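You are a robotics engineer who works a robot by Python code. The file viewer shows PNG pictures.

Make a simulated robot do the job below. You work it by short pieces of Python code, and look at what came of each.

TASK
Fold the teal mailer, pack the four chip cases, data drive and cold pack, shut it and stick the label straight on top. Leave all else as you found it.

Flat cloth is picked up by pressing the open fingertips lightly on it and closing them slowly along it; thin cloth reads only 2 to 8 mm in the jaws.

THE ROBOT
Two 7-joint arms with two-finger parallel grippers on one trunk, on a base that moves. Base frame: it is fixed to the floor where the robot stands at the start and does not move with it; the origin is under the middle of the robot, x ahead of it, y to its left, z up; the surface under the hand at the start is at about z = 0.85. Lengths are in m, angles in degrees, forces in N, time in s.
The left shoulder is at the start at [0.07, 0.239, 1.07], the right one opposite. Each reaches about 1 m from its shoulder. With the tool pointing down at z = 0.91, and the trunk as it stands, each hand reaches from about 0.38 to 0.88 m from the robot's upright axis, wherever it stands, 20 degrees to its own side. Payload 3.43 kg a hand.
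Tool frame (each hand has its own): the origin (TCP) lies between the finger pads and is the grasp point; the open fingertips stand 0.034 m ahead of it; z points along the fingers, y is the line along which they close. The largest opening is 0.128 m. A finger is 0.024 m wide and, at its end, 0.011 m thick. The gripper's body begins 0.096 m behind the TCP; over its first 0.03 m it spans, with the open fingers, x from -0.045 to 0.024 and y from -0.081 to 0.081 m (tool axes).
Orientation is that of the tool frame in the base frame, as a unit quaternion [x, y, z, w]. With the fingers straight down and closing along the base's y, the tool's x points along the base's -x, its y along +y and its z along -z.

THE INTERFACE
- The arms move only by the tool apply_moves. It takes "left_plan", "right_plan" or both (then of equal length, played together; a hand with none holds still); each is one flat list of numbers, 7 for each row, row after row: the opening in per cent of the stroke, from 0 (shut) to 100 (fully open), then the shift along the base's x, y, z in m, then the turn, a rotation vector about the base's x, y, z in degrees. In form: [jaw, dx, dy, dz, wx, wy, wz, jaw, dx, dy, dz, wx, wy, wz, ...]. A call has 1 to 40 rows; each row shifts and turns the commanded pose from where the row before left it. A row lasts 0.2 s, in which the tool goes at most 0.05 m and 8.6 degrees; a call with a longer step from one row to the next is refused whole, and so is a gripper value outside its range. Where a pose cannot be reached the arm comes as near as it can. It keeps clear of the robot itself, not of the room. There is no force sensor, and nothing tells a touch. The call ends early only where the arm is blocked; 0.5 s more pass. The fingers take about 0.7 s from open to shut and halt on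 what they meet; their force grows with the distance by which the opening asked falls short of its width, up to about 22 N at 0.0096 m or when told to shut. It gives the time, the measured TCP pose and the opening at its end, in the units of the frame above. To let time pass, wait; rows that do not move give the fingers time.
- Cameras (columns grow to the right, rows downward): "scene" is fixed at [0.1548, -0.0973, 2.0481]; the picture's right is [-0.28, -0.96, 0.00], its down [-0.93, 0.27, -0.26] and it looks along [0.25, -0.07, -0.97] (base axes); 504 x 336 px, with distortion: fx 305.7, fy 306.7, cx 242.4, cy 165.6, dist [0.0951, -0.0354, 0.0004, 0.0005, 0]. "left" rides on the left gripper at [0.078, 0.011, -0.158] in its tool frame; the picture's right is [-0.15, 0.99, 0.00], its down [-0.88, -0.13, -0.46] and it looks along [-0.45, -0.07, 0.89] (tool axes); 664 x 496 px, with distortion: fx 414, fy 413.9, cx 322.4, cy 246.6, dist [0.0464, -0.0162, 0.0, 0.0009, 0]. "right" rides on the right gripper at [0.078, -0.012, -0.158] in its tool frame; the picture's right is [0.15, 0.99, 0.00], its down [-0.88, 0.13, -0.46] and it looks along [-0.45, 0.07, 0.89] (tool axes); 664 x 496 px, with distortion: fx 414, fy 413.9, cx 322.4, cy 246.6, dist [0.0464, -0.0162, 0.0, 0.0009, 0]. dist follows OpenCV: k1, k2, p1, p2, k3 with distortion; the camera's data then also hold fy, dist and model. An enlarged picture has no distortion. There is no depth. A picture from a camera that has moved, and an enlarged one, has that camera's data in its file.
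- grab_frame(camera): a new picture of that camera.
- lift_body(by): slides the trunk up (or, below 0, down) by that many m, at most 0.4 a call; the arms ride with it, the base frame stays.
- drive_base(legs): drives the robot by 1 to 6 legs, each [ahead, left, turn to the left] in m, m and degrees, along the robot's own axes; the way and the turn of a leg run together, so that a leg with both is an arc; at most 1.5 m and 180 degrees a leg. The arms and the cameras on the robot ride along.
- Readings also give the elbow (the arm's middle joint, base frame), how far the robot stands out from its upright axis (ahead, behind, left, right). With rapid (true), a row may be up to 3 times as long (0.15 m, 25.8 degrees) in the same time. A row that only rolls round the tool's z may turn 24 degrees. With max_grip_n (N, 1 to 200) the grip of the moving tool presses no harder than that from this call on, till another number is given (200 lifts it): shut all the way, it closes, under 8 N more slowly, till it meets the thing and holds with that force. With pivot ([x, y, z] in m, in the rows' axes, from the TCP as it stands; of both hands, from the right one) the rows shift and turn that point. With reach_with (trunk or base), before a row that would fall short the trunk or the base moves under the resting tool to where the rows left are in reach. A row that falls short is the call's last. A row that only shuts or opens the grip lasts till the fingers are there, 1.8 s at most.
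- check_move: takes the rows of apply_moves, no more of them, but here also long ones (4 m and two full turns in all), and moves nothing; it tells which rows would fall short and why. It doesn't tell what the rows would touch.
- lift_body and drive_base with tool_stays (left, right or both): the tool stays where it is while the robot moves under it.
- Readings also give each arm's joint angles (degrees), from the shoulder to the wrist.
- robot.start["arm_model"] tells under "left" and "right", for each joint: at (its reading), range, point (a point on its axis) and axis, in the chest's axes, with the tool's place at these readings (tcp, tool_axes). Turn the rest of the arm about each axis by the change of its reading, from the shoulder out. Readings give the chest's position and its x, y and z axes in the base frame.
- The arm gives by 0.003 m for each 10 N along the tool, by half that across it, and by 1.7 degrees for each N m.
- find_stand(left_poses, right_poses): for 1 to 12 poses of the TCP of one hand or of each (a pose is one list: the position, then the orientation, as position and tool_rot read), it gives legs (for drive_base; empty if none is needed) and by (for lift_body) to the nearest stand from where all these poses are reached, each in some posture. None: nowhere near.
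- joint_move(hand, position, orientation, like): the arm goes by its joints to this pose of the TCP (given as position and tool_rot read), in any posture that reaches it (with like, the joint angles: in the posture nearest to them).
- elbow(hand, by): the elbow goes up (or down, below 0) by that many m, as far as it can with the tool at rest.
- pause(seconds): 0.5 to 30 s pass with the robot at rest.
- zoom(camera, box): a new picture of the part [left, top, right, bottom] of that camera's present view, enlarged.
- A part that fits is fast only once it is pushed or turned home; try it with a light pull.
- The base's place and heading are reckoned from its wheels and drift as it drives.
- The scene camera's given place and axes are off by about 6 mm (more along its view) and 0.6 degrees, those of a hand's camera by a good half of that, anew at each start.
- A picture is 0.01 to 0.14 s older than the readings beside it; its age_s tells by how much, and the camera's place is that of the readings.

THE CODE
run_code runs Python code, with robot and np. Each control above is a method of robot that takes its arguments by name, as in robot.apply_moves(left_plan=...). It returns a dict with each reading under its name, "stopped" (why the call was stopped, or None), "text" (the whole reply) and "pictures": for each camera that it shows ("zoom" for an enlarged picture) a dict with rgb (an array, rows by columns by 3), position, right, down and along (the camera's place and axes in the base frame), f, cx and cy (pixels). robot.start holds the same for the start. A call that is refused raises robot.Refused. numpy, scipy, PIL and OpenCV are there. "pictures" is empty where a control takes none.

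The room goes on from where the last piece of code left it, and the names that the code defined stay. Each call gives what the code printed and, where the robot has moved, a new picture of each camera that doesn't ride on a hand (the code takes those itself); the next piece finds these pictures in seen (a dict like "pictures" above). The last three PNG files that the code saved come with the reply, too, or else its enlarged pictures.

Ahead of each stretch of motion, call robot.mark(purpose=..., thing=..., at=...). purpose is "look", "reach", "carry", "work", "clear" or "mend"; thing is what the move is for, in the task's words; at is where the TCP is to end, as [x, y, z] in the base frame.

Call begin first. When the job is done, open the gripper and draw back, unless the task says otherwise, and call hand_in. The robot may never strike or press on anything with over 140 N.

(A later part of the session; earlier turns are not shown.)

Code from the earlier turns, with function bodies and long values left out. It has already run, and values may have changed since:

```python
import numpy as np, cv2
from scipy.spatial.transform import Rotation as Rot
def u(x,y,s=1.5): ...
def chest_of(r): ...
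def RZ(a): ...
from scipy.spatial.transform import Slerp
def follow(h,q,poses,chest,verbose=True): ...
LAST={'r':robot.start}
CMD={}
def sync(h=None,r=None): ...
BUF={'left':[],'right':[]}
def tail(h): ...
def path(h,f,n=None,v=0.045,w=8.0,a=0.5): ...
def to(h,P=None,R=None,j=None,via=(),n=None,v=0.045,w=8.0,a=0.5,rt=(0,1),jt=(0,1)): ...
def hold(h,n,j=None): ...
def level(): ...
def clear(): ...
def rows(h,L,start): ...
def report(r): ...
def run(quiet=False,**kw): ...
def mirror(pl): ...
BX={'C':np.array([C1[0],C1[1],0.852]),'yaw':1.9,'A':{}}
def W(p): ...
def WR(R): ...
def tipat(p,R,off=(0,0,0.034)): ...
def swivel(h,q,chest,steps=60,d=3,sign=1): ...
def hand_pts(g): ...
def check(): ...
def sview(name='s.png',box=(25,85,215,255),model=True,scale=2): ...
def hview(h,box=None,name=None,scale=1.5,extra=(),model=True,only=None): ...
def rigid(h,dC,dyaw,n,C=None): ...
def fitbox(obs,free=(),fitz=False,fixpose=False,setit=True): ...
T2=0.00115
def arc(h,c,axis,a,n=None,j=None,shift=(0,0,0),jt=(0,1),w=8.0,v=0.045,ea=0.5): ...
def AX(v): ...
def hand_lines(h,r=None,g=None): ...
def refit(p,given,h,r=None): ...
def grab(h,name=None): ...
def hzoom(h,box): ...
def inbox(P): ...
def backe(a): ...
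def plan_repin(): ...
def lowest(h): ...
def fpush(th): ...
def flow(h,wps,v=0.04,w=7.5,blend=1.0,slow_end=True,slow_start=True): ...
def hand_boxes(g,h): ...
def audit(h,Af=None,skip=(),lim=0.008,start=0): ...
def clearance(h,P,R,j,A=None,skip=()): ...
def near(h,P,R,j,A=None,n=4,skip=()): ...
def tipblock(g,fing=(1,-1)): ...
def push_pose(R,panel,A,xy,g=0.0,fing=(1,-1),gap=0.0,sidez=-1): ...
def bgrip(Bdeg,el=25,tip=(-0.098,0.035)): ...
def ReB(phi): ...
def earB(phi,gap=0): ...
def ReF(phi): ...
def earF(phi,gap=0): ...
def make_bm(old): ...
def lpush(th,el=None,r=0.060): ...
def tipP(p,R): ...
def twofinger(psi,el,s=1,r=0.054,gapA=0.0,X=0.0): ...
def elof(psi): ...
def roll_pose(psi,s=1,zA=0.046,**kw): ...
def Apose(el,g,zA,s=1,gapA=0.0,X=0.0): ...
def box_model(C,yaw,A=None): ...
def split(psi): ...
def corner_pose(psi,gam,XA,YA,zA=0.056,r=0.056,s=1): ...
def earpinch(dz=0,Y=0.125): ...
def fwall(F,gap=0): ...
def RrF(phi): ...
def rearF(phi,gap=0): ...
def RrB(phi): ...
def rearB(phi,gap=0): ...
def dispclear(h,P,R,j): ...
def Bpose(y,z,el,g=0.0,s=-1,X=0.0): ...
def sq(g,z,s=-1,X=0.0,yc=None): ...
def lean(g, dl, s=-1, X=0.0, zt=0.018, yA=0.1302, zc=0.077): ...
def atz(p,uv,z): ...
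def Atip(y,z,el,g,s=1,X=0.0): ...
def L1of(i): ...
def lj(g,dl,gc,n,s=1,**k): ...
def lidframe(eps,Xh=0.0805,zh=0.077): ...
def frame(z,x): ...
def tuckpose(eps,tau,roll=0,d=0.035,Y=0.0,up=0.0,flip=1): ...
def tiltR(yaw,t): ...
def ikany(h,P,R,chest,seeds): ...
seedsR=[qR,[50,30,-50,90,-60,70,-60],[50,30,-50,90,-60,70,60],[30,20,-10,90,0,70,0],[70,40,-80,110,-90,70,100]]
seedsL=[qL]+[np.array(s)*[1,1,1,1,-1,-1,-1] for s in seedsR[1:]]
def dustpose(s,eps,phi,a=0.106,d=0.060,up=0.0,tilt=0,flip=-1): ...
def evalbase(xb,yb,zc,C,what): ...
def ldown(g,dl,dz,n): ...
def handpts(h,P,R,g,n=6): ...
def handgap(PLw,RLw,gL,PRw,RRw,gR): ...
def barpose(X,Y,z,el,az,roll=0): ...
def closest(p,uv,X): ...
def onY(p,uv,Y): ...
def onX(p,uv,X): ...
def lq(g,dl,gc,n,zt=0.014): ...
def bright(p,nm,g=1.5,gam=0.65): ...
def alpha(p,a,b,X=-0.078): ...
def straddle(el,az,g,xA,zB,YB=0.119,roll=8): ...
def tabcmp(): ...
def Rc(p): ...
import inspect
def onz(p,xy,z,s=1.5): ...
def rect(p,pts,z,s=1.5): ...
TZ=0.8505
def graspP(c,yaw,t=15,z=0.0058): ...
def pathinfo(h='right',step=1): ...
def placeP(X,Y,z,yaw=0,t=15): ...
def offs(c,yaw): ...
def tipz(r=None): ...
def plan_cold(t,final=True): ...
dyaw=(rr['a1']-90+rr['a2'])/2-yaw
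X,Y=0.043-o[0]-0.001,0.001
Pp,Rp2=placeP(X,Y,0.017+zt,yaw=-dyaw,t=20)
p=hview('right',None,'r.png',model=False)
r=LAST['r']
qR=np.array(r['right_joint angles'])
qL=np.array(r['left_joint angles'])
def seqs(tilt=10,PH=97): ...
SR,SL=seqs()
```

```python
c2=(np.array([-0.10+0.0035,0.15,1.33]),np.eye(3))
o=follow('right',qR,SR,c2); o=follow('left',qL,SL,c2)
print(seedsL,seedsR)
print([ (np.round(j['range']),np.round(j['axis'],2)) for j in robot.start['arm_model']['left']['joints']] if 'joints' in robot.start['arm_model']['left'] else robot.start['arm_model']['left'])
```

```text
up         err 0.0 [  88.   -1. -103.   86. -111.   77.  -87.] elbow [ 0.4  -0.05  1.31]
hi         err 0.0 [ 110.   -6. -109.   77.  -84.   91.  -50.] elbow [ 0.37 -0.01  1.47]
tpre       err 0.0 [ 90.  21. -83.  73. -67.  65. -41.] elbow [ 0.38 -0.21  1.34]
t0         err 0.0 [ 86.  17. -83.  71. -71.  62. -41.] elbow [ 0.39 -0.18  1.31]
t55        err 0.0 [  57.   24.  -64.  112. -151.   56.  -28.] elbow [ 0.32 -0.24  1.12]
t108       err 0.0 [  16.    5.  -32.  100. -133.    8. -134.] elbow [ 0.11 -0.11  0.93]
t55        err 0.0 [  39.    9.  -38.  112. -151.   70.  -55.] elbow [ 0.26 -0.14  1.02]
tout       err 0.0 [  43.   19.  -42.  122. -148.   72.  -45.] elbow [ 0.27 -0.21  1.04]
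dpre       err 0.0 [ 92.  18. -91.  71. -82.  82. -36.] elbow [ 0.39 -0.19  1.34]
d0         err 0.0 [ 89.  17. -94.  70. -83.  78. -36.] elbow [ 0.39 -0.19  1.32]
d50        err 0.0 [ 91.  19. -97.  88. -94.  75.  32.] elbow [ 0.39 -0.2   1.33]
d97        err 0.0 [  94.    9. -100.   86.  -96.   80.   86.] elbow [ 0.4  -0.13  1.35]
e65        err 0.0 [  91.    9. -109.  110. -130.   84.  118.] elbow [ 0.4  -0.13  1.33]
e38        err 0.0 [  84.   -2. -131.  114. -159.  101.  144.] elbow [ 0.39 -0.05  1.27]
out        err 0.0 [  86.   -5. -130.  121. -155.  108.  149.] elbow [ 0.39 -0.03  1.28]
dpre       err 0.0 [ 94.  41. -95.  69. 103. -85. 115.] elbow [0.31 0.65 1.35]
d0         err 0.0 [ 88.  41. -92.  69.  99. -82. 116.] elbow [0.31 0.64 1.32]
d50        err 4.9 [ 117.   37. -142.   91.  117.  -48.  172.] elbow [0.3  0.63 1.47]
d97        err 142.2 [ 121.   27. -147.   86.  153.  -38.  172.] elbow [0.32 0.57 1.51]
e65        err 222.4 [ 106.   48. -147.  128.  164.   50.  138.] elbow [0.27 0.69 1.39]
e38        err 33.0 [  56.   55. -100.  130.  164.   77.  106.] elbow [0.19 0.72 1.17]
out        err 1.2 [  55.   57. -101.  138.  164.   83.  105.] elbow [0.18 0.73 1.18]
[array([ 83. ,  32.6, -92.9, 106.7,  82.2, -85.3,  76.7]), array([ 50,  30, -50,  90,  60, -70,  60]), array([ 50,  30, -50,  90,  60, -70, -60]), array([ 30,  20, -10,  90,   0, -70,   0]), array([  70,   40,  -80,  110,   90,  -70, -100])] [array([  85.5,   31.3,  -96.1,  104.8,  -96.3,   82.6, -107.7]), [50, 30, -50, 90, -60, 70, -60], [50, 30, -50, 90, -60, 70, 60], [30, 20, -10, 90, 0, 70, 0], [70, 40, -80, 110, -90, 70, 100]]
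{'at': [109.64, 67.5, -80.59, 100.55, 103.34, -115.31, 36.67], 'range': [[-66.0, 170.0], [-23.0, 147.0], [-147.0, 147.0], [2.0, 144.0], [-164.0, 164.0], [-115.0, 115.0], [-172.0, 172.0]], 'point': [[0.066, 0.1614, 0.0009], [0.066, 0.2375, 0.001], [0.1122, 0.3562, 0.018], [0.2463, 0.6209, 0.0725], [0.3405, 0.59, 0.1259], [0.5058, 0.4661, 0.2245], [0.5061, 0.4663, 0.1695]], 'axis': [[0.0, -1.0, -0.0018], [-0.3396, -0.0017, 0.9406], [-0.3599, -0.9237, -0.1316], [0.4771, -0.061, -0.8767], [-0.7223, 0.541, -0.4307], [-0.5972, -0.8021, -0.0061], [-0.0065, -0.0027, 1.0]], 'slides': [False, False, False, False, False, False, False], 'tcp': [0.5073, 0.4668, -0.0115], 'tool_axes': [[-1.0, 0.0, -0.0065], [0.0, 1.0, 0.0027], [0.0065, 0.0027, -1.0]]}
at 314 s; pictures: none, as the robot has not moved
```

```python
def DP(h,eps,phi,up=0.0,tilt=10,a=0.106,d=0.060): return dustpose(1 if h=='left' else -1,eps,phi,a=a,d=d,up=up,tilt=tilt,flip=1 if h=='left' else -1)
def DS(h,PH=97): return [('dpre',)+DP(h,90,0,0.05),('d0',)+DP(h,90,0),('d50',)+DP(h,90,50),('d97',)+DP(h,90,PH),('e65',)+DP(h,65,PH),('e38',)+DP(h,38,PH),('out',)+DP(h,38,PH,0.05)]
SL=DS('left')
for xb,yb,zc in[(-0.062,0.08,1.21),(-0.062,0.08,1.33),(-0.062,0.15,1.30),(-0.09,0.15,1.30),(-0.10,0.15,1.33),(-0.10,0.28,1.33),(-0.12,0.2,1.35)]:
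    c2=(np.array([xb+0.0035,yb,zc]),np.eye(3)); print((xb,yb,zc))
    for h,q0,S in(('right',qR,SR),('left',qL,SL)):
        o=follow(h,q0,S,c2,verbose=False); print('  ',h,' '.join('%s:%.0f'%(n,e) for n,e,q,el in o),'| q4max %.0f'%max(q[3] for n,e,q,el in o),'elb z min %.2f'%min(el[2] for n,e,q,el in o))
c2=(np.array([-0.10+0.0035,0.15,1.33]),np.eye(3)); o=follow('left',qL,SL,c2)
for eps in(90,65,38):
    PL_,RL_=DP('left',eps,97); PR_,RR_=DP('right',eps,97)
    A=dict(lid=90-eps-1.2,dL=97,dR=97,tuck=56)
    print(eps,handgap(PL_,RL_,0.003,PR_,RR_,0.003),near('left',PL_,RL_,2.3,A,3,skip=('dL',)),near('right',PR_,RR_,2.3,A,3,skip=('dR',)))
```

```text
(-0.062, 0.08, 1.21)
   right up:0 hi:0 tpre:0 t0:0 t55:0 t108:20 t55:26 tout:0 dpre:0 d0:0 d50:0 d97:0 e65:0 e38:0 out:0 | q4max 125 elb z min 0.82
   left dpre:0 d0:0 d50:0 d97:0 e65:0 e38:9 out:69 | q4max 144 elb z min 1.13
(-0.062, 0.08, 1.33)
   right up:0 hi:0 tpre:0 t0:0 t55:0 t108:17 t55:19 tout:0 dpre:0 d0:0 d50:0 d97:0 e65:0 e38:0 out:0 | q4max 124 elb z min 0.92
   left dpre:0 d0:0 d50:0 d97:0 e65:0 e38:0 out:0 | q4max 141 elb z min 1.18
(-0.062, 0.15, 1.3)
   right up:0 hi:0 tpre:0 t0:0 t55:0 t108:0 t55:0 tout:0 dpre:0 d0:0 d50:0 d97:0 e65:0 e38:0 out:0 | q4max 130 elb z min 0.88
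   left dpre:0 d0:0 d50:0 d97:0 e65:0 e38:0 out:19 | q4max 144 elb z min 1.11
(-0.09, 0.15, 1.3)
   right up:0 hi:0 tpre:0 t0:0 t55:0 t108:0 t55:0 tout:0 dpre:0 d0:0 d50:0 d97:0 e65:0 e38:0 out:0 | q4max 125 elb z min 0.89
   left dpre:0 d0:0 d50:0 d97:0 e65:0 e38:0 out:0 | q4max 143 elb z min 1.11
(-0.1, 0.15, 1.33)
   right up:0 hi:0 tpre:0 t0:0 t55:0 t108:0 t55:0 tout:0 dpre:0 d0:0 d50:0 d97:0 e65:0 e38:0 out:0 | q4max 122 elb z min 0.93
   left dpre:0 d0:0 d50:0 d97:0 e65:0 e38:0 out:0 | q4max 138 elb z min 1.12
(-0.1, 0.28, 1.33)
   right up:0 hi:0 tpre:0 t0:0 t55:0 t108:0 t55:0 tout:0 dpre:0 d0:0 d50:0 d97:0 e65:0 e38:2 out:2 | q4max 133 elb z min 0.96
   left dpre:0 d0:0 d50:0 d97:0 e65:0 e38:0 out:0 | q4max 135 elb z min 1.02
(-0.12, 0.2, 1.35)
   right up:0 hi:0 tpre:0 t0:0 t55:0 t108:0 t55:0 tout:0 dpre:0 d0:0 d50:0 d97:0 e65:0 e38:0 out:0 | q4max 122 elb z min 0.97
   left dpre:0 d0:0 d50:0 d97:0 e65:0 e38:0 out:0 | q4max 133 elb z min 1.10
dpre       err 0.0 [ 93.  41. -93.  69. 101. -86. -65.] elbow [0.31 0.65 1.35]
d0         err 0.0 [ 88.  41. -91.  69.  99. -82. -64.] elbow [0.31 0.64 1.32]
d50        err 0.0 [ 86.  49. -90.  92.  87. -78.   2.] elbow [0.28 0.69 1.31]
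d97        err 0.0 [ 89.  43. -94. 100.  80. -81.  63.] elbow [0.3  0.66 1.32]
e65        err 0.0 [ 75.  53. -92. 126.  41. -76.  85.] elbow [0.24 0.71 1.26]
e38        err 0.0 [ 44.  55. -84. 130. -14. -75.  96.] elbow [0.16 0.72 1.14]
out        err 0.0 [ 35.  57. -76. 138. -15. -79.  91.] elbow [0.13 0.73 1.12]
90 (0.049, 'body') [(3.3, ('tuck', 'finger-1')), (11.5, ('tuck', 'finger+1')), (33.7, ('tuck', 'body'))] [(3.3, ('tuck', 'finger-1')), (11.5, ('tuck', 'finger+1')), (33.7, ('tuck', 'body'))]
65 (0.049, 'body') [(3.4, ('tuck', 'finger-1')), (11.5, ('tuck', 'finger+1')), (33.7, ('tuck', 'body'))] [(3.4, ('tuck', 'finger-1')), (11.5, ('tuck', 'finger+1')), (33.7, ('tuck', 'body'))]
38 (0.049, 'body') [(3.4, ('tuck', 'finger-1')), (3.8, ('L2', 'finger+1')), (4.7, ('L3', 'finger+1'))] [(3.4, ('tuck', 'finger-1')), (3.8, ('R2', 'finger+1')), (4.7, ('R3', 'finger+1'))]
at 314 s; pictures: none, as the robot has not moved
```

```python
c2=(np.array([-0.058,0.081,1.33]),np.eye(3))
for roll,Yt in((20,-0.04),(30,-0.05),(40,-0.05),(50,-0.07),(60,-0.08)):
    S=[('up',)+placeP(0.044,0,0.147,t=20),('hi',W([0.0,-0.07,0.33]),WR(tiltR(-50,25))),('tpre',)+tuckpose(90,0,roll,Y=Yt,flip=-1,up=0.06)]+[('t%d'%t,)+tuckpose(90,t,roll,Y=Yt,flip=-1) for t in(0,25,50,75,100,75,50)]+[('tout',)+tuckpose(90,50,roll,Y=Yt,flip=-1,up=0.06)]+DS('right')
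    o=follow('right',qR,S,c2,verbose=False); print(roll,' '.join('%s:%.0f'%(n,e) for n,e,q,el in o)); print('    ',[np.round(o[i][2]) for i in(5,6,7)],np.round(o[7][3],2), near('right',*tuckpose(90,100,roll,Y=Yt,flip=-1),2.3,dict(tuck=100),2,skip=('tuck',)))
for roll,Yt in((-30,0.05),(-40,0.05)):
    S=[('tpre',)+tuckpose(90,0,roll,Y=Yt,flip=-1,up=0.06)]+[('t%d'%t,)+tuckpose(90,t,roll,Y=Yt,flip=-1) for t in(0,25,50,75,100,75,50)]+[('tout',)+tuckpose(90,50,roll,Y=Yt,flip=-1,up=0.06)]+DS('left')
    o=follow('left',qL,S,c2,verbose=False); print(roll,' '.join('%s:%.0f'%(n,e) for n,e,q,el in o)); print('    ',[np.round(o[i][2]) for i in(3,4,5)],np.round(o[5][3],2), near('left',*tuckpose(90,100,roll,Y=Yt,flip=-1),2.3,dict(tuck=100),2,skip=('tuck',)))
```

```text
20 up:0 hi:0 tpre:0 t0:0 t25:0 t50:0 t75:0 t100:46 t75:29 t50:0 tout:0 dpre:0 d0:0 d50:0 d97:0 e65:0 e38:0 out:0
     [array([  97.,    4., -106.,  108., -144.,   71.,   23.]), array([ 107.,  -14., -136.,  111., -164.,   84.,   58.]), array([ 100.,  -23., -147.,  103., -164.,  105.,   62.])] [0.39 0.02 1.37] [(26.3, ('lid', 'finger-1')), (28.4, ('lid', 'finger+1'))]
30 up:0 hi:0 tpre:0 t0:0 t25:0 t50:0 t75:14 t100:44 t75:30 t50:7 tout:0 dpre:0 d0:0 d50:0 d97:0 e65:0 e38:0 out:0
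     [array([  85.,   13.,  -96.,  112., -151.,   65.,   11.]), array([ 118.,  -22., -147.,  115., -164.,   76.,   77.]), array([ 105.,  -23., -147.,  108., -164.,  101.,   65.])] [0.39 0.02 1.4 ] [(24.5, ('lid', 'finger-1')), (26.6, ('lid', 'finger+1'))]
40 up:0 hi:0 tpre:0 t0:0 t25:0 t50:0 t75:21 t100:0 t75:3 t50:17 tout:0 dpre:0 d0:0 d50:0 d97:0 e65:0 e38:0 out:0
     [array([  70.,   18.,  -80.,  112., -152.,   58.,   -7.]), array([  12.,  -20.,  -20.,  114., -164.,   59., -106.]), array([   7.,  -12.,  -25.,  106., -148.,   25., -132.])] [ 0.09 -0.06  0.92] [(22.7, ('lid', 'finger-1')), (24.8, ('lid', 'finger+1'))]
50 up:0 hi:0 tpre:0 t0:0 t25:0 t50:0 t75:0 t100:0 t75:0 t50:0 tout:0 dpre:0 d0:0 d50:0 d97:0 e65:0 e38:0 out:0
     [array([  58.,   22.,  -67.,  111., -143.,   48.,  -27.]), array([  21.,   -1.,  -29.,  114., -151.,   53.,  -91.]), array([  16.,    3.,  -32.,  106., -136.,   25., -126.])] [ 0.15 -0.16  0.93] [(21.2, ('lid', 'finger-1')), (23.3, ('lid', 'finger+1'))]
60 up:0 hi:0 tpre:0 t0:0 t25:0 t50:0 t75:0 t100:0 t75:0 t50:0 tout:0 dpre:0 d0:0 d50:0 d97:0 e65:0 e38:0 out:0
     [array([  58.,   27.,  -68.,  107., -128.,   33.,  -41.]), array([  33.,   16.,  -43.,  109., -134.,   37.,  -84.]), array([  30.,   19.,  -49.,  103., -121.,   14., -121.])] [ 0.23 -0.27  0.98] [(20.2, ('lid', 'finger-1')), (22.2, ('lid', 'finger+1'))]
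-30 tpre:0 t0:0 t25:0 t50:0 t75:0 t100:0 t75:0 t50:0 tout:0 dpre:0 d0:0 d50:0 d97:0 e65:0 e38:0 out:0
     [array([ 64.,  70., -70., 120.,  66., -36., -49.]), array([ 31.,  69., -50., 123.,   9., -18., -23.]), array([  2.,  45., -16., 113., -26.,   4., -24.])] [0.05 0.62 1.02] [(24.4, ('lid', 'finger-1')), (26.6, ('lid', 'finger+1'))]
-40 tpre:0 t0:0 t25:0 t50:0 t75:0 t100:0 t75:0 t50:0 tout:0 dpre:0 d0:0 d50:0 d97:0 e65:0 e38:0 out:0
     [array([ 50.,  68., -54., 113.,  91., -35., -78.]), array([ 39.,  71., -58., 116.,  82.,  -3., -93.]), array([ 35.,  67., -66., 107.,  60.,  28., -95.])] [0.13 0.7  1.18] [(22.8, ('lid', 'finger-1')), (24.9, ('lid', 'finger+1'))]
at 314 s; pictures: none, as the robot has not moved
```

```python
robot.mark(purpose="clear",thing="cold pack",at=(CMD['right'][0]+[0,0,0.12]).tolist())
r=robot.lift_body(by=0.12); LAST['r']=r; print(r['text']); sync()
p=hview('right',None,'r.png',model=True)
q=sview('s.png',(30,105,180,225),model=True)
```

```text
time: 316.4
left_position: [0.4698, 0.5295, 1.2001]
left_tool_rot: [-0.216, 0.976, 0.001, 0.0]
left_opening: 0.04
left_joint angles: [99.6, 69.1, -85.4, 107.1, 97.1, -101.8, 63.7]
left_elbow: [0.1884, 0.7074, 1.3647]
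right_position: [0.5698, 0.2913, 1.0283]
right_tool_rot: [0.061, 0.983, -0.01, 0.171]
right_opening: 0.113
right_joint angles: [85.5, -13.2, -96.9, 69.9, -112.3, 83.3, -86.9]
right_elbow: [0.4177, -0.0299, 1.2975]
trunk travel left (down, up): [-0.81, 0.13]
robot x, y, heading: [-0.0618, 0.075, -0.1]
stands out: [0.663, 0.299, 0.707, 0.308]
chest position: [-0.0559, 0.0833, 1.3322]
chest axes: [[1.0, 0.0001, -0.0042], [-0.0001, 1.0, -0.0028], [0.0042, 0.0028, 1.0]]
at 316 s; pictures: scene, r.png, s.png
```

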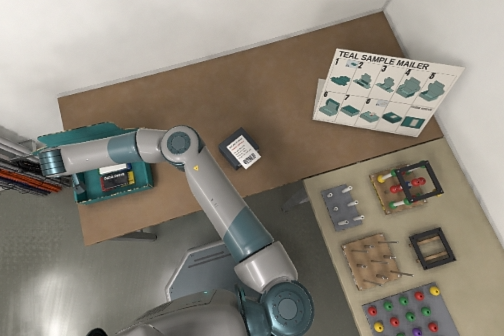

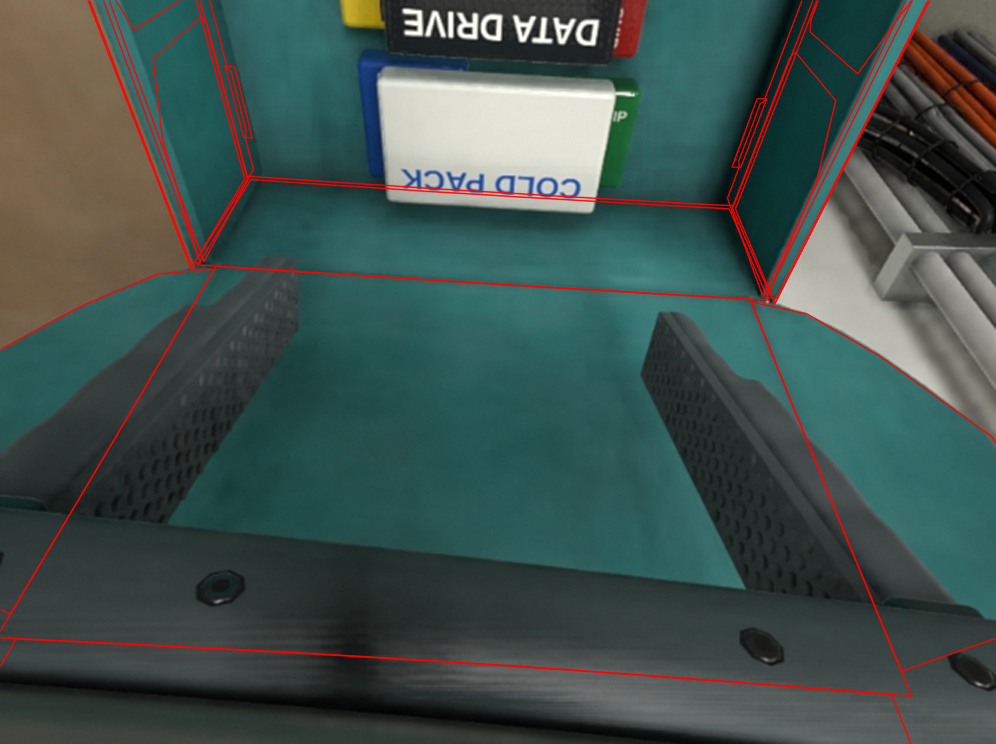

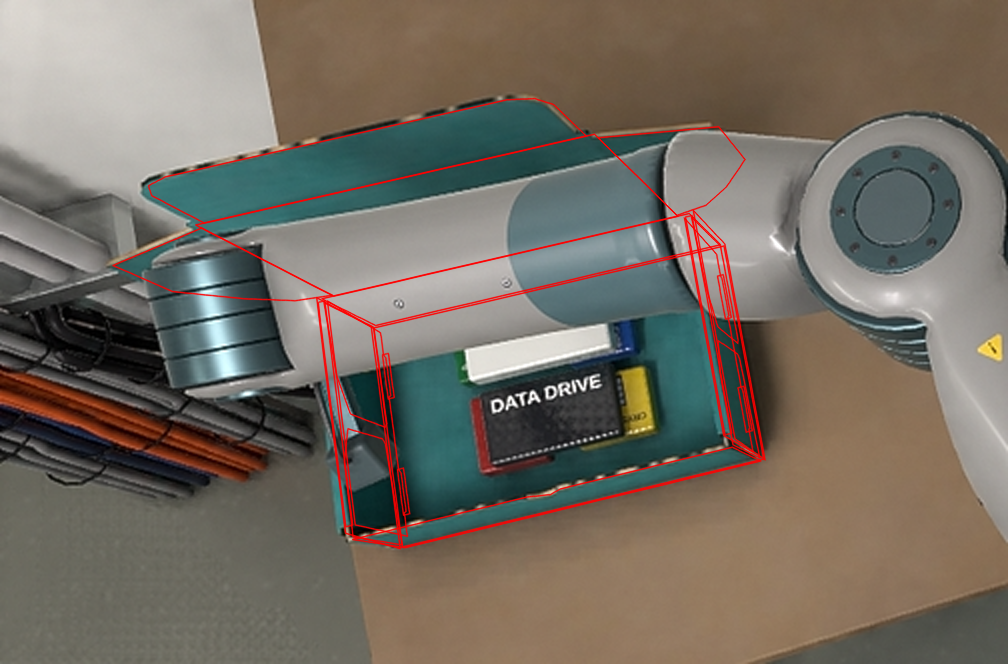

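```python
ROLL,YT=60,-0.075
Pt,Rt=tuckpose(90,0,ROLL,Y=YT,flip=-1,up=0.075)
Pl,Rl=DP('left',90,0,up=0.06,tilt=12)
robot.mark(purpose="reach",thing="teal mailer",at=Pt.tolist())
P0,R0_,_=CMD['right']; sl=Slerp([0,1],Rot.concatenate([R0_,Rt]))
flow('right',[(tipat(W([0.02,-0.09,0.25]),sl(0.45)),sl(0.45),45),(tipat(W([0.045,-0.15,0.315]),sl(0.85)),sl(0.85),25),(Pt,Rt,25,2)],blend=2)
n=len(BUF['right'])
to('left',Pl,Rl,25,via=[Pl+[-0.03,0.03,0.06]],n=n)
level()
for i,(a,b) in enumerate(zip(BUF['left'],BUF['right'])):
    print(i,np.round(inbox(b[0]+b[1].apply([0,0,0.034])),3),near('right',*b,n=1),near('left',*a,n=1),handgap(a[0],a[1],a[2]*0.00128,b[0],b[1],b[2]*0.00128))
check()
```

```text
0 [ 0.041 -0.003  0.15 ] [(19.0, ('lid', 'finger+1'))] [(159.3, ('tuck', 'finger-1'))] (0.099, 'body')
1 [ 0.038 -0.013  0.16 ] [(16.6, ('tuck', 'body'))] [(151.8, ('tuck', 'finger-1'))] (0.114, 'body')
2 [ 0.035 -0.027  0.175] [(12.6, ('tuck', 'body'))] [(143.5, ('tuck', 'finger-1'))] (0.135, 'body')
3 [ 0.031 -0.041  0.191] [(17.0, ('lid', 'finger+1'))] [(134.7, ('tuck', 'finger-1'))] (0.149, 'body')
4 [ 0.028 -0.054  0.206] [(17.5, ('lid', 'finger+1'))] [(125.8, ('tuck', 'finger-1'))] (0.167, 'body')
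5 [ 0.025 -0.067  0.222] [(16.5, ('tuck', 'finger+1'))] [(117.1, ('tuck', 'finger-1'))] (0.185, 'body')
6 [ 0.022 -0.08   0.238] [(15.6, ('tuck', 'finger+1'))] [(108.8, ('tuck', 'finger-1'))] (0.202, 'body')
7 [ 0.022 -0.092  0.252] [(13.3, ('tuck', 'finger+1'))] [(101.2, ('tuck', 'finger-1'))] (0.222, 'body')
8 [ 0.024 -0.102  0.263] [(11.5, ('tuck', 'finger+1'))] [(94.5, ('tuck', 'finger-1'))] (0.246, 'body')
9 [ 0.028 -0.112  0.274] [(12.7, ('tuck', 'finger+1'))] [(88.7, ('tuck', 'finger-1'))] (0.267, 'body')
10 [ 0.032 -0.122  0.284] [(11.4, ('tuck', 'finger+1'))] [(82.2, ('dL', 'finger+1'))] (0.273, 'body')
11 [ 0.037 -0.132  0.295] [(17.9, ('tuck', 'finger+1'))] [(73.9, ('dL', 'finger+1'))] (0.282, 'body')
12 [ 0.042 -0.142  0.306] [(28.2, ('tuck', 'finger+1'))] [(66.4, ('dL', 'finger+1'))] (0.294, 'body')
13 [ 0.051 -0.146  0.312] [(34.6, ('tuck', 'finger+1'))] [(59.6, ('dL', 'finger+1'))] (0.304, 'body')
14 [ 0.065 -0.144  0.312] [(35.0, ('tuck', 'finger+1'))] [(53.5, ('dL', 'finger+1'))] (0.308, 'body')
15 [ 0.077 -0.141  0.311] [(35.6, ('tuck', 'finger+1'))] [(47.8, ('dL', 'finger-1'))] (0.309, 'body')
16 [ 0.082 -0.14   0.31 ] [(33.9, ('tuck', 'finger-1'))] [(42.3, ('dL', 'finger-1'))] (0.311, 'body')
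17 [ 0.082 -0.14   0.31 ] [(33.9, ('tuck', 'finger-1'))] [(37.5, ('dL', 'finger-1'))] (0.313, 'body')
18 [ 0.082 -0.14   0.31 ] [(33.9, ('tuck', 'finger-1'))] [(33.7, ('dL', 'finger-1'))] (0.313, 'body')
19 rows; every row is in reach
at 316 s; pictures: scene
```

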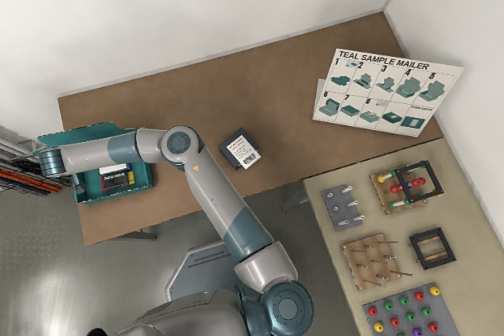

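```python
clear()
flow('right',[(tipat(W([0.015,-0.02,0.17]),sl(0.08)),sl(0.08),65),(tipat(W([-0.002,-0.09,0.25]),sl(0.45)),sl(0.45),35),(tipat(W([0.035,-0.15,0.315]),sl(0.85)),sl(0.85),25),(Pt,Rt,25,2)],blend=2)
to('left',Pl,Rl,25,via=[Pl+[-0.03,0.03,0.06]],n=len(BUF['right']))
level()
print([near('right',*b,n=1)[0][0] for b in BUF['right']])
assert check()
r=run()
p=hview('right',None,'r.png',model=True,only=('tuck','lid','dR','dL','B','R2','L2'))
pl=hview('left',None,'l.png',model=True,only=('tuck','lid','dR','dL','B','R2','L2'))
```

```text
[24.3, 31.8, 32.5, 36.3, 43.3, 42.5, 41.8, 38.6, 33.3, 33.5, 29.3, 29.1, 35.0, 36.3, 34.9, 35.1, 33.9, 33.9, 33.9]
19 rows; every row is in reach
left pos [0.626  0.4825 1.1257] err mm [ 0.6 -3.6  0.3] rot err [ 0.1  0.2 -0.1] open 0.0326 q [87.5, 51.3, -81.0, 74.6, 97.8, -91.9, -67.8] elb [0.3005, 0.6312, 1.3244]
right pos [0.6178 0.1183 1.1794] err mm [ 1.3 -0.9  1.4] rot err [-0.3  0.2 -0.2] open 0.0321 q [67.5, 25.2, -57.0, 86.7, -76.8, 61.7, -40.0] elb [0.3849, -0.3149, 1.1957]
t 321.3 stopped None
at 321 s; pictures: scene, r.png, l.png
```

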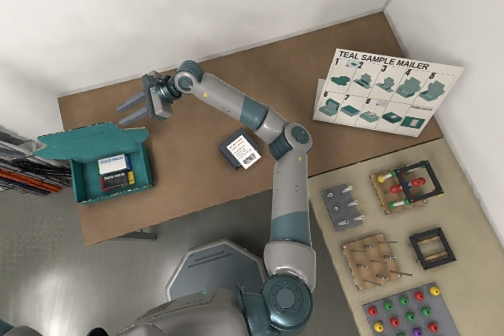

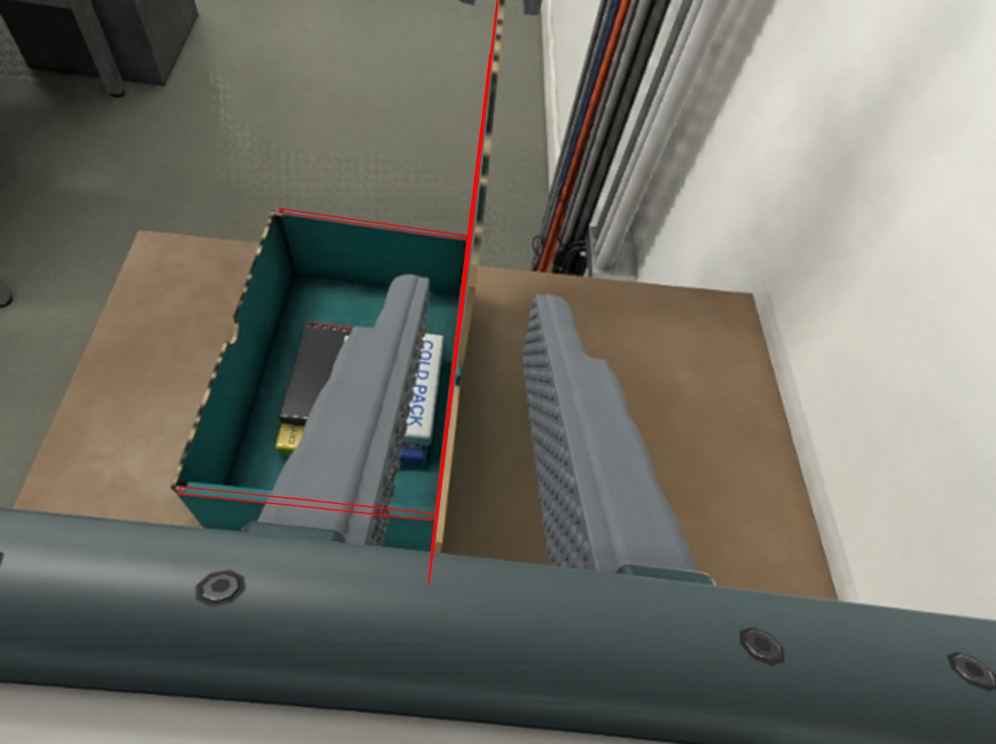

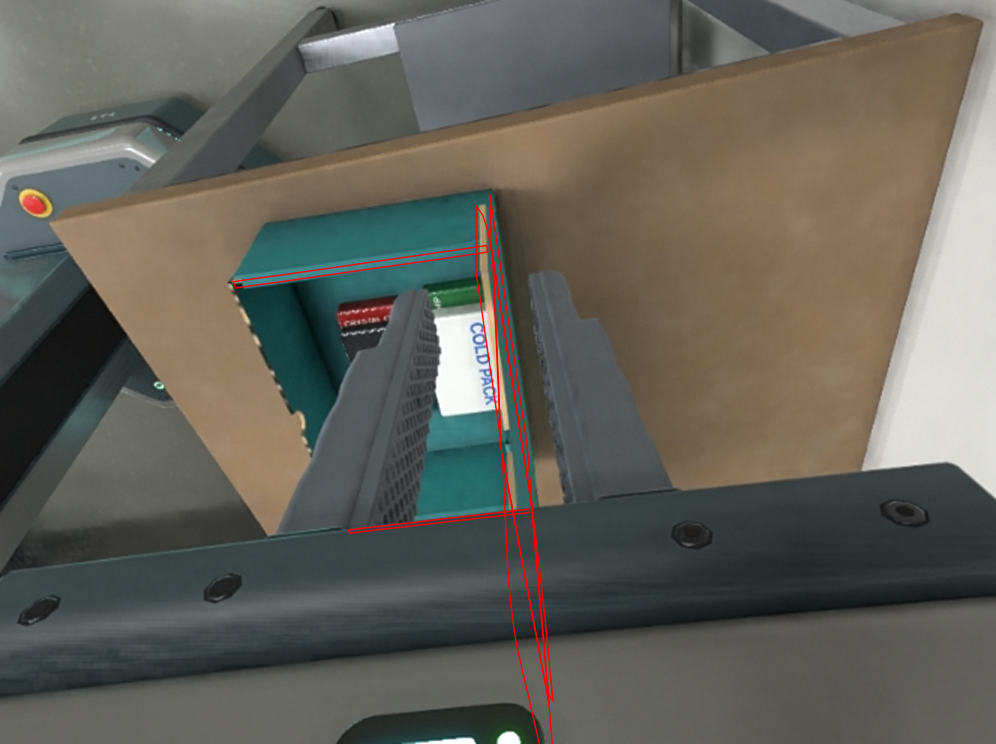

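```python
def TP(tau,up=0.0,eps=90.3): return tuckpose(eps,tau,ROLL,d=0.033,Y=YT,flip=-1,up=up)
Pt0,Rt0=TP(0)
Pt0=Pt0+[-0.001,0,0]
robot.mark(purpose="reach",thing="teal mailer",at=Pt0.tolist())
to('right',Pt0,Rt0,16,n=4,jt=(0.3,1))
assert check(); r=run()
hold('right',1,0); r=run(max_grip_n=12)
p=hview('right',None,'r.png',model=True,only=('tuck','lid','B','R2','L2'))
q=sview('s.png',(30,105,180,225),model=True)
```

```text
4 rows; every row is in reach
left pos [0.6254 0.4841 1.1265] err mm [-0.  -2.   1.1] rot err [-0.1  0.3 -0.1] open 0.0326 q [87.5, 51.3, -81.0, 74.6, 97.8, -92.0, -67.7] elb [0.3022, 0.6323, 1.3237]
right pos [0.6187 0.1823 1.1392] err mm [ 0.5 -1.8  0.7] rot err [-0.2  0.1 -0.1] open 0.02 q [65.9, 18.5, -60.1, 82.3, -80.9, 57.8, -40.2] elb [0.3938, -0.2699, 1.1811]
t 322.6 stopped None
left pos [0.6253 0.484  1.1265] err mm [-0.1 -2.1  1.1] rot err [-0.1  0.3 -0.1] open 0.0326 q [87.5, 51.3, -81.0, 74.6, 97.8, -92.0, -67.7] elb [0.3022, 0.6323, 1.3237]
right pos [0.6187 0.1824 1.1392] err mm [ 0.5 -1.7  0.7] rot err [-0.5  0.2  0.1] open 0.0027 q [66.0, 18.4, -60.2, 82.3, -80.9, 57.9, -40.1] elb [0.3944, -0.2691, 1.1778]
t 323.9 stopped None
at 324 s; pictures: scene, r.png, s.png
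```

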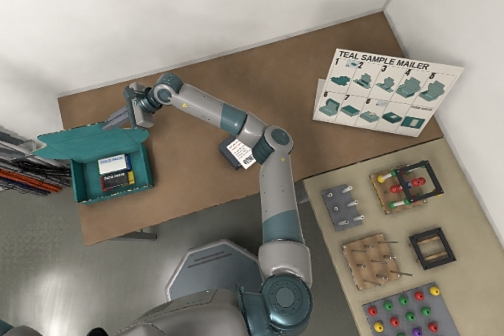

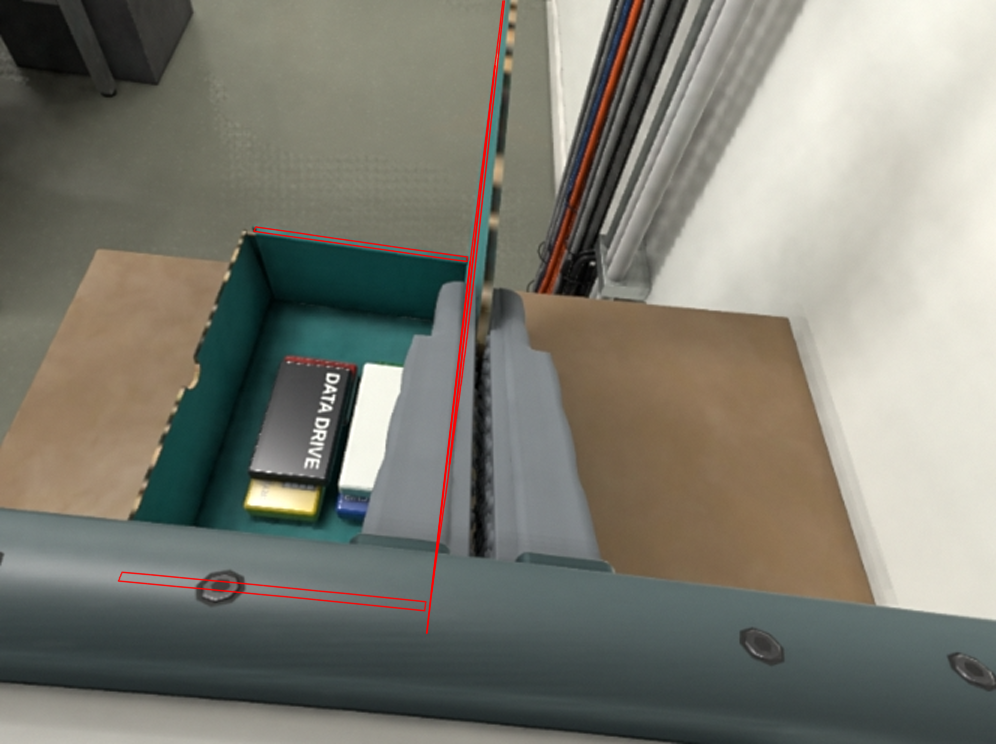

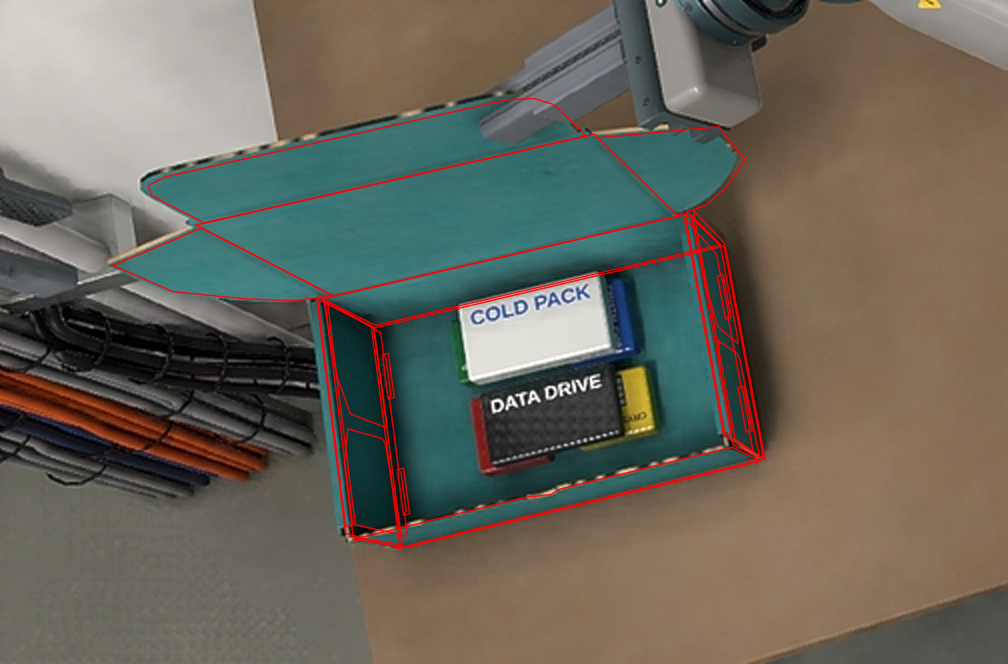

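```python
cT=W([0.0800,0,0.2380]); axY=RZ(BX['yaw']).apply([0,1,0])
robot.mark(purpose="work",thing="teal mailer",at=TP(100)[0].tolist())
arc('right',cT,axY,-102,w=7.0)
assert check()
r=run()
BX['A']['tuck']=102
p=hview('right',None,'r.png',model=True,only=('tuck','lid','B','R2','L2'))
q=sview('s.png',(30,105,180,225),model=True)
pl=hview('left',None,'l.png',model=True,only=('tuck','lid','dR','dL','B','R2','L2'))
```

```text
19 rows; every row is in reach
left pos [0.6253 0.4841 1.1265] err mm [-0.1 -2.   1.1] rot err [-0.1  0.3 -0.1] open 0.0326 q [88.4, 51.2, -82.0, 74.4, 98.4, -91.8, -67.8] elb [0.302, 0.6326, 1.3232]
right pos [0.5693 0.1834 1.0807] err mm [ 2.1 -2.   0.9] rot err [-0.   0.9 -0. ] open 0.0025 q [36.0, 22.5, -58.0, 103.3, -150.9, 7.4, -86.2] elb [0.2601, -0.2983, 1.0128]
t 328.3 stopped None
at 328 s; pictures: scene, r.png, s.png, l.png
```

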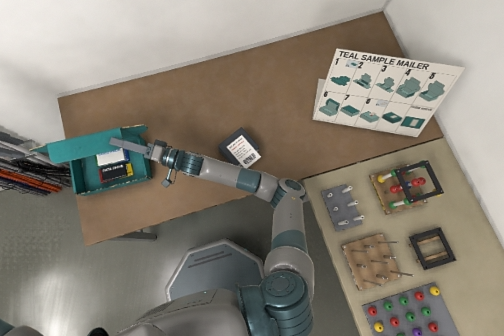

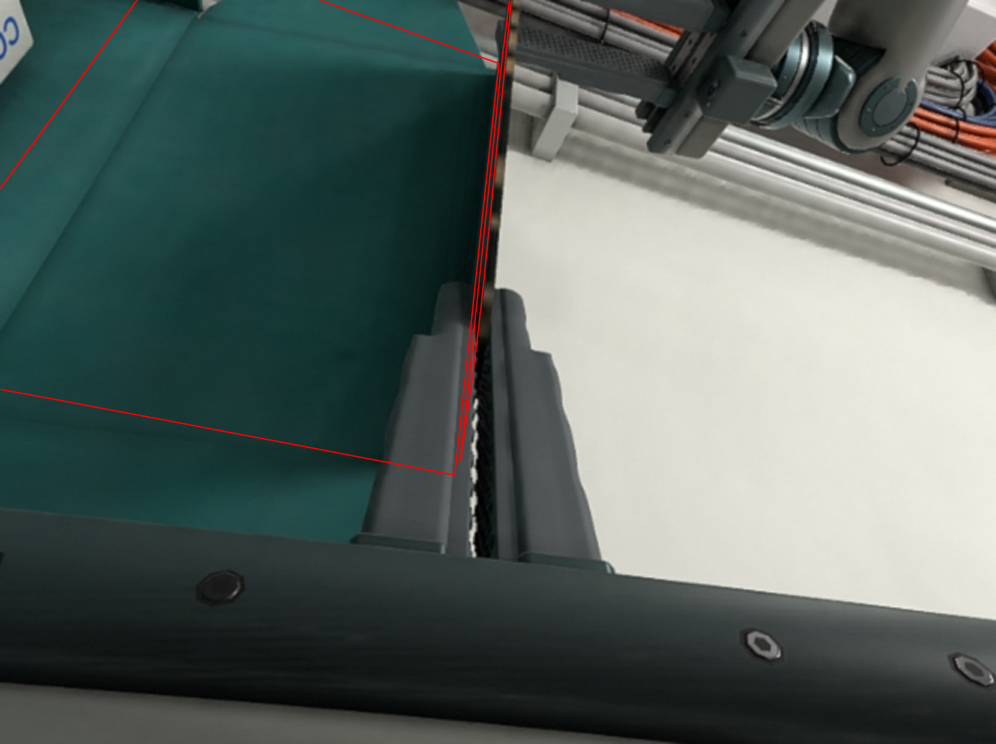

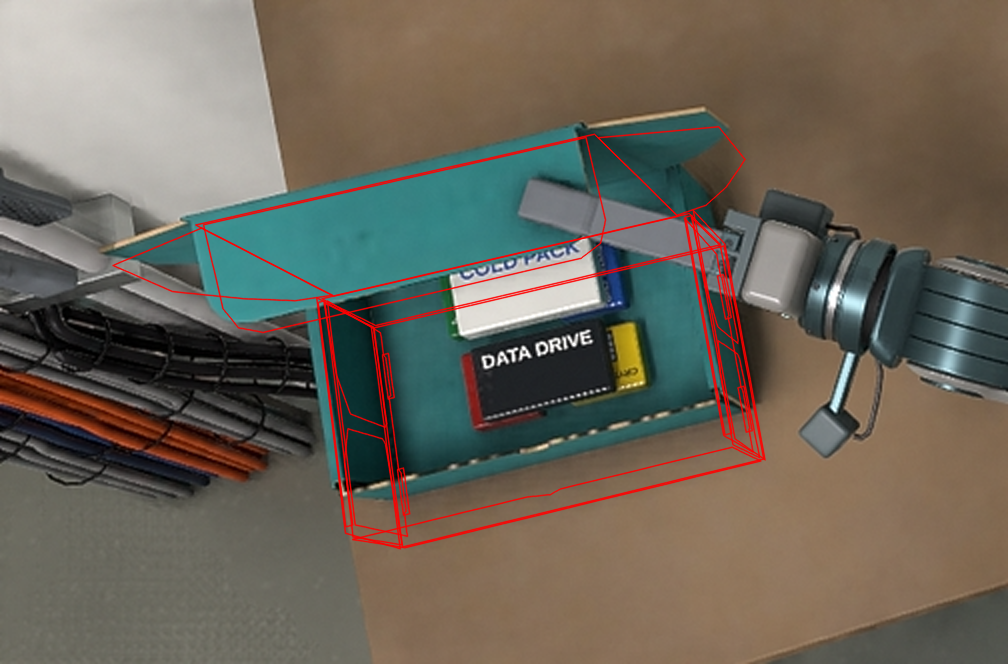

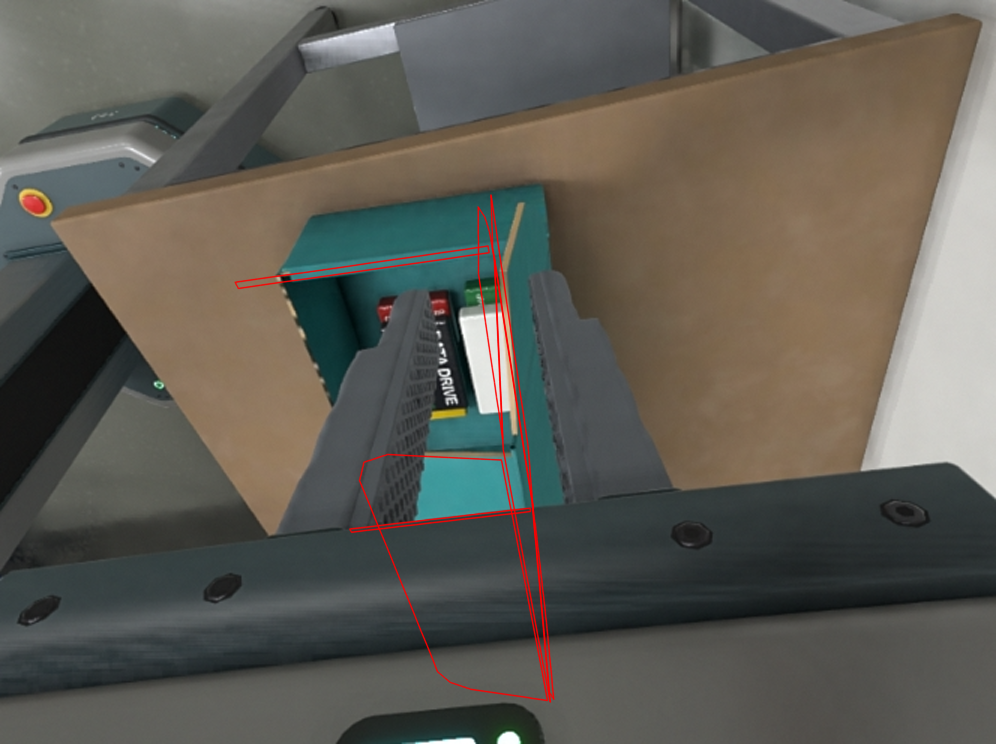

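```python
q=sview('s.png',(40,110,170,210),model=False)
pl=hview('left',(150,90,420,340),'l.png',model=False)
```

```text
at 328 s; pictures: s.png, l.png
```

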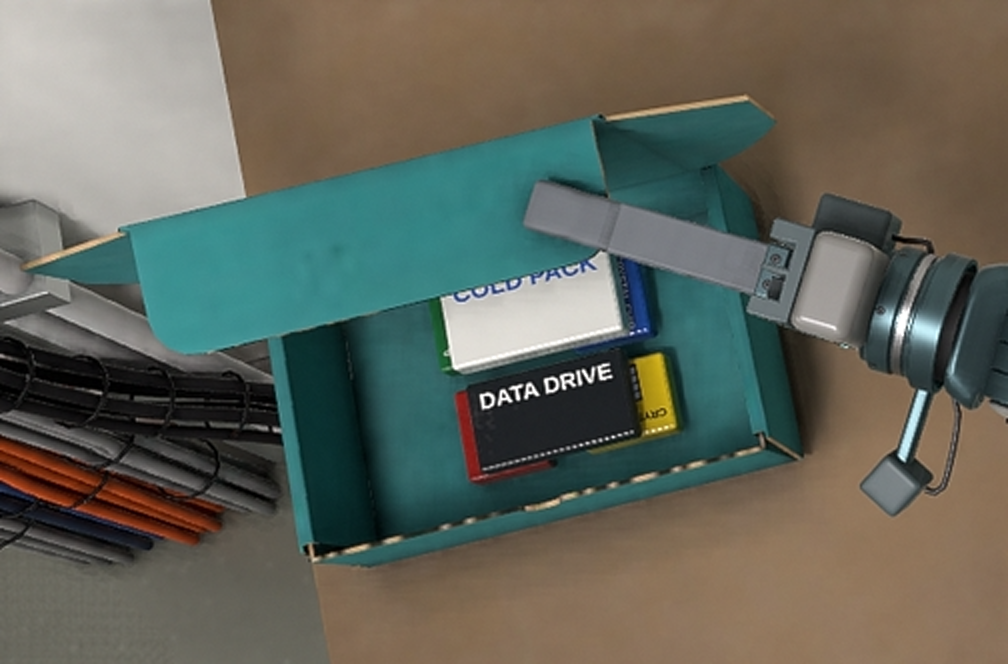

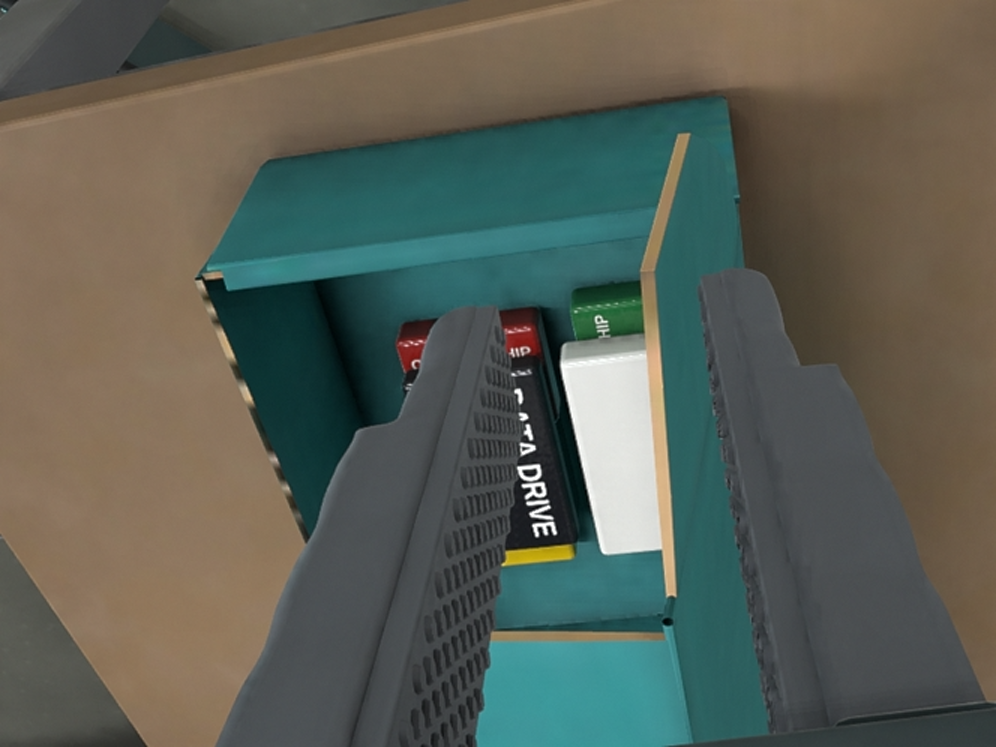

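```python
obs=[(pl,u(265,161),'L1',(-0.083,0.128)),(pl,u(725,97),'L1',(0.083,0.128)),(pl,u(684,134),'dL',(0.229,0.1845,0.0015)),(pl,u(647,272),'dL',(0.289,0.1845,0.0015)),(pl,u(671,596),'dL',(0.313,0.1195,0.0015)),(pl,u(199,279),'F',(-0.157,0.126,0.0015)),
(q,u(803,456,2),'R1',(-0.083,-0.128)),(q,u(314,560,2),'F',(-0.157,0.126,0.0015)),(q,u(748,97,2),'dR',(0.289,-0.1845,0.0015)),(q,u(776,118,2),'dR',(0.229,-0.1845,0.0015)),(q,u(606,119,2),'dR',(0.313,-0.1195,0.0015)),(q,u(23,268,2),'dL',(0.289,0.1845,0.0015)),(q,u(125,233,2),'dL',(0.313,0.1195,0.0015))]
BXprev=dict(C=BX['C'].copy(),yaw=BX['yaw'],A=dict(BX['A']))
fitbox(obs[:6],free=('lid',),setit=False)
fitbox(obs[6:],free=('lid',),setit=False)
fitbox(obs,free=('lid','ry','rx'),fitz=True,setit=False)
fitbox(obs,free=('lid',),setit=True)
```

```text
C [0.5727 0.2887 0.8505] yaw -2.21 {'lid': 10.7} res mm [-2.2  0.9 -0.9  0.9  1.3 -0.4  0.5 -0.9 -1.  -1.   2.3  0.1]
C [0.5735 0.2947 0.8505] yaw -0.23 {'lid': 8.6} res mm [-0.6  2.7 -2.4 -2.  -0.6 -1.6 -0.3  0.3  0.7 -2.2  1.   2.8  1.9  0. ]
C [0.5762 0.2906 0.8554] yaw -1.19 {'lid': 6.4, 'ry': -3.1, 'rx': -0.6} res mm [-0.9 -0.3  0.6  0.5 -1.5 -1.4 -1.3 -1.4 -1.   1.2 -0.8 -1.3  1.5  0.9  0.3 -3.3  0.1 -0.3  1.1  0.6  0.4 -1.1 -0.8 -0.  -0.1 -1.4]
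C [0.575  0.2926 0.8505] yaw -0.55 {'lid': 9.3} res mm [-4.3 -0.3 -3.1 -5.1 -0.8 -5.7 -0.2 -5.4  0.8 -4.5  0.2 -1.   0.9  1.4 -0.8 -5.   2.3 -1.1  2.4  0.   3.6 -1.8  4.1  0.9  5.  -1. ]
at 328 s; pictures: none, as the robot has not moved
```

```python
c,y,a=fitbox(obs,free=('lid','ry','rx'),fitz=True,setit=False)
box_model(c,y,a); now=(box_model.T['lid']@np.array([0.319,-0.075,T2,1]))[:3]; fe=(box_model.T['base']@np.array([-0.082,0,0,1]))[:3]
print('crease now',now,'front edge',fe,'pivot used',W([0,0,0])*0+cT)
BX.update(C=np.array([fe[0]+0.082,c[1],0.8505]),yaw=y); BX['A'].update(lid=0.0,tuck=45,rx=0,ry=0)
box_model(BX['C'],BX['yaw'],BX['A']); goal=(box_model.T['lid']@np.array([0.319,-0.075,T2,1]))[:3]; print('goal',goal,goal-now)
shift=goal-now; shift[1]=0; shift[2]=np.clip(shift[2],-0.004,0)
arc('right',now,axY,57,w=7.0,shift=shift)
robot.mark(purpose="work",thing="teal mailer",at=BUF['right'][-1][0].tolist())
assert check()
r=run()
q=sview('s.png',(40,110,170,210),model=True)
pl=hview('left',(150,90,420,340),'l.png',model=True,only=('tuck','lid','dR','dL','L1','L2','F'))
```

```text
C [0.5762 0.2906 0.8554] yaw -1.19 {'lid': 6.4, 'ry': -3.1, 'rx': -0.6} res mm [-0.9 -0.3  0.6  0.5 -1.5 -1.4 -1.3 -1.4 -1.   1.2 -0.8 -1.3  1.5  0.9  0.3 -3.3  0.1 -0.3  1.1  0.6  0.4 -1.1 -0.8 -0.  -0.1 -1.4]
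crease now [0.621  0.2173 1.0958] front edge [0.4943 0.2923 0.8509] pivot used [0.619  0.2886 1.0885]
goal [0.6518 0.214  1.0886] [ 0.0308 -0.0033 -0.0072]
11 rows; every row is in reach
left pos [0.6254 0.484  1.1266] err mm [-0.  -2.1  1.2] rot err [-0.1  0.3 -0.1] open 0.0326 q [88.4, 51.3, -81.9, 74.5, 98.4, -91.8, -67.7] elb [0.3019, 0.6329, 1.3251]
right pos [0.6092 0.1842 1.1285] err mm [ 0.4 -0.9  1. ] rot err [-0.1  0.5  0.1] open 0.0023 q [46.7, 15.4, -43.7, 101.3, -119.3, 53.6, -60.1] elb [0.3307, -0.2531, 1.0605]
t 331.1 stopped None
at 331 s; pictures: scene, s.png, l.png
```

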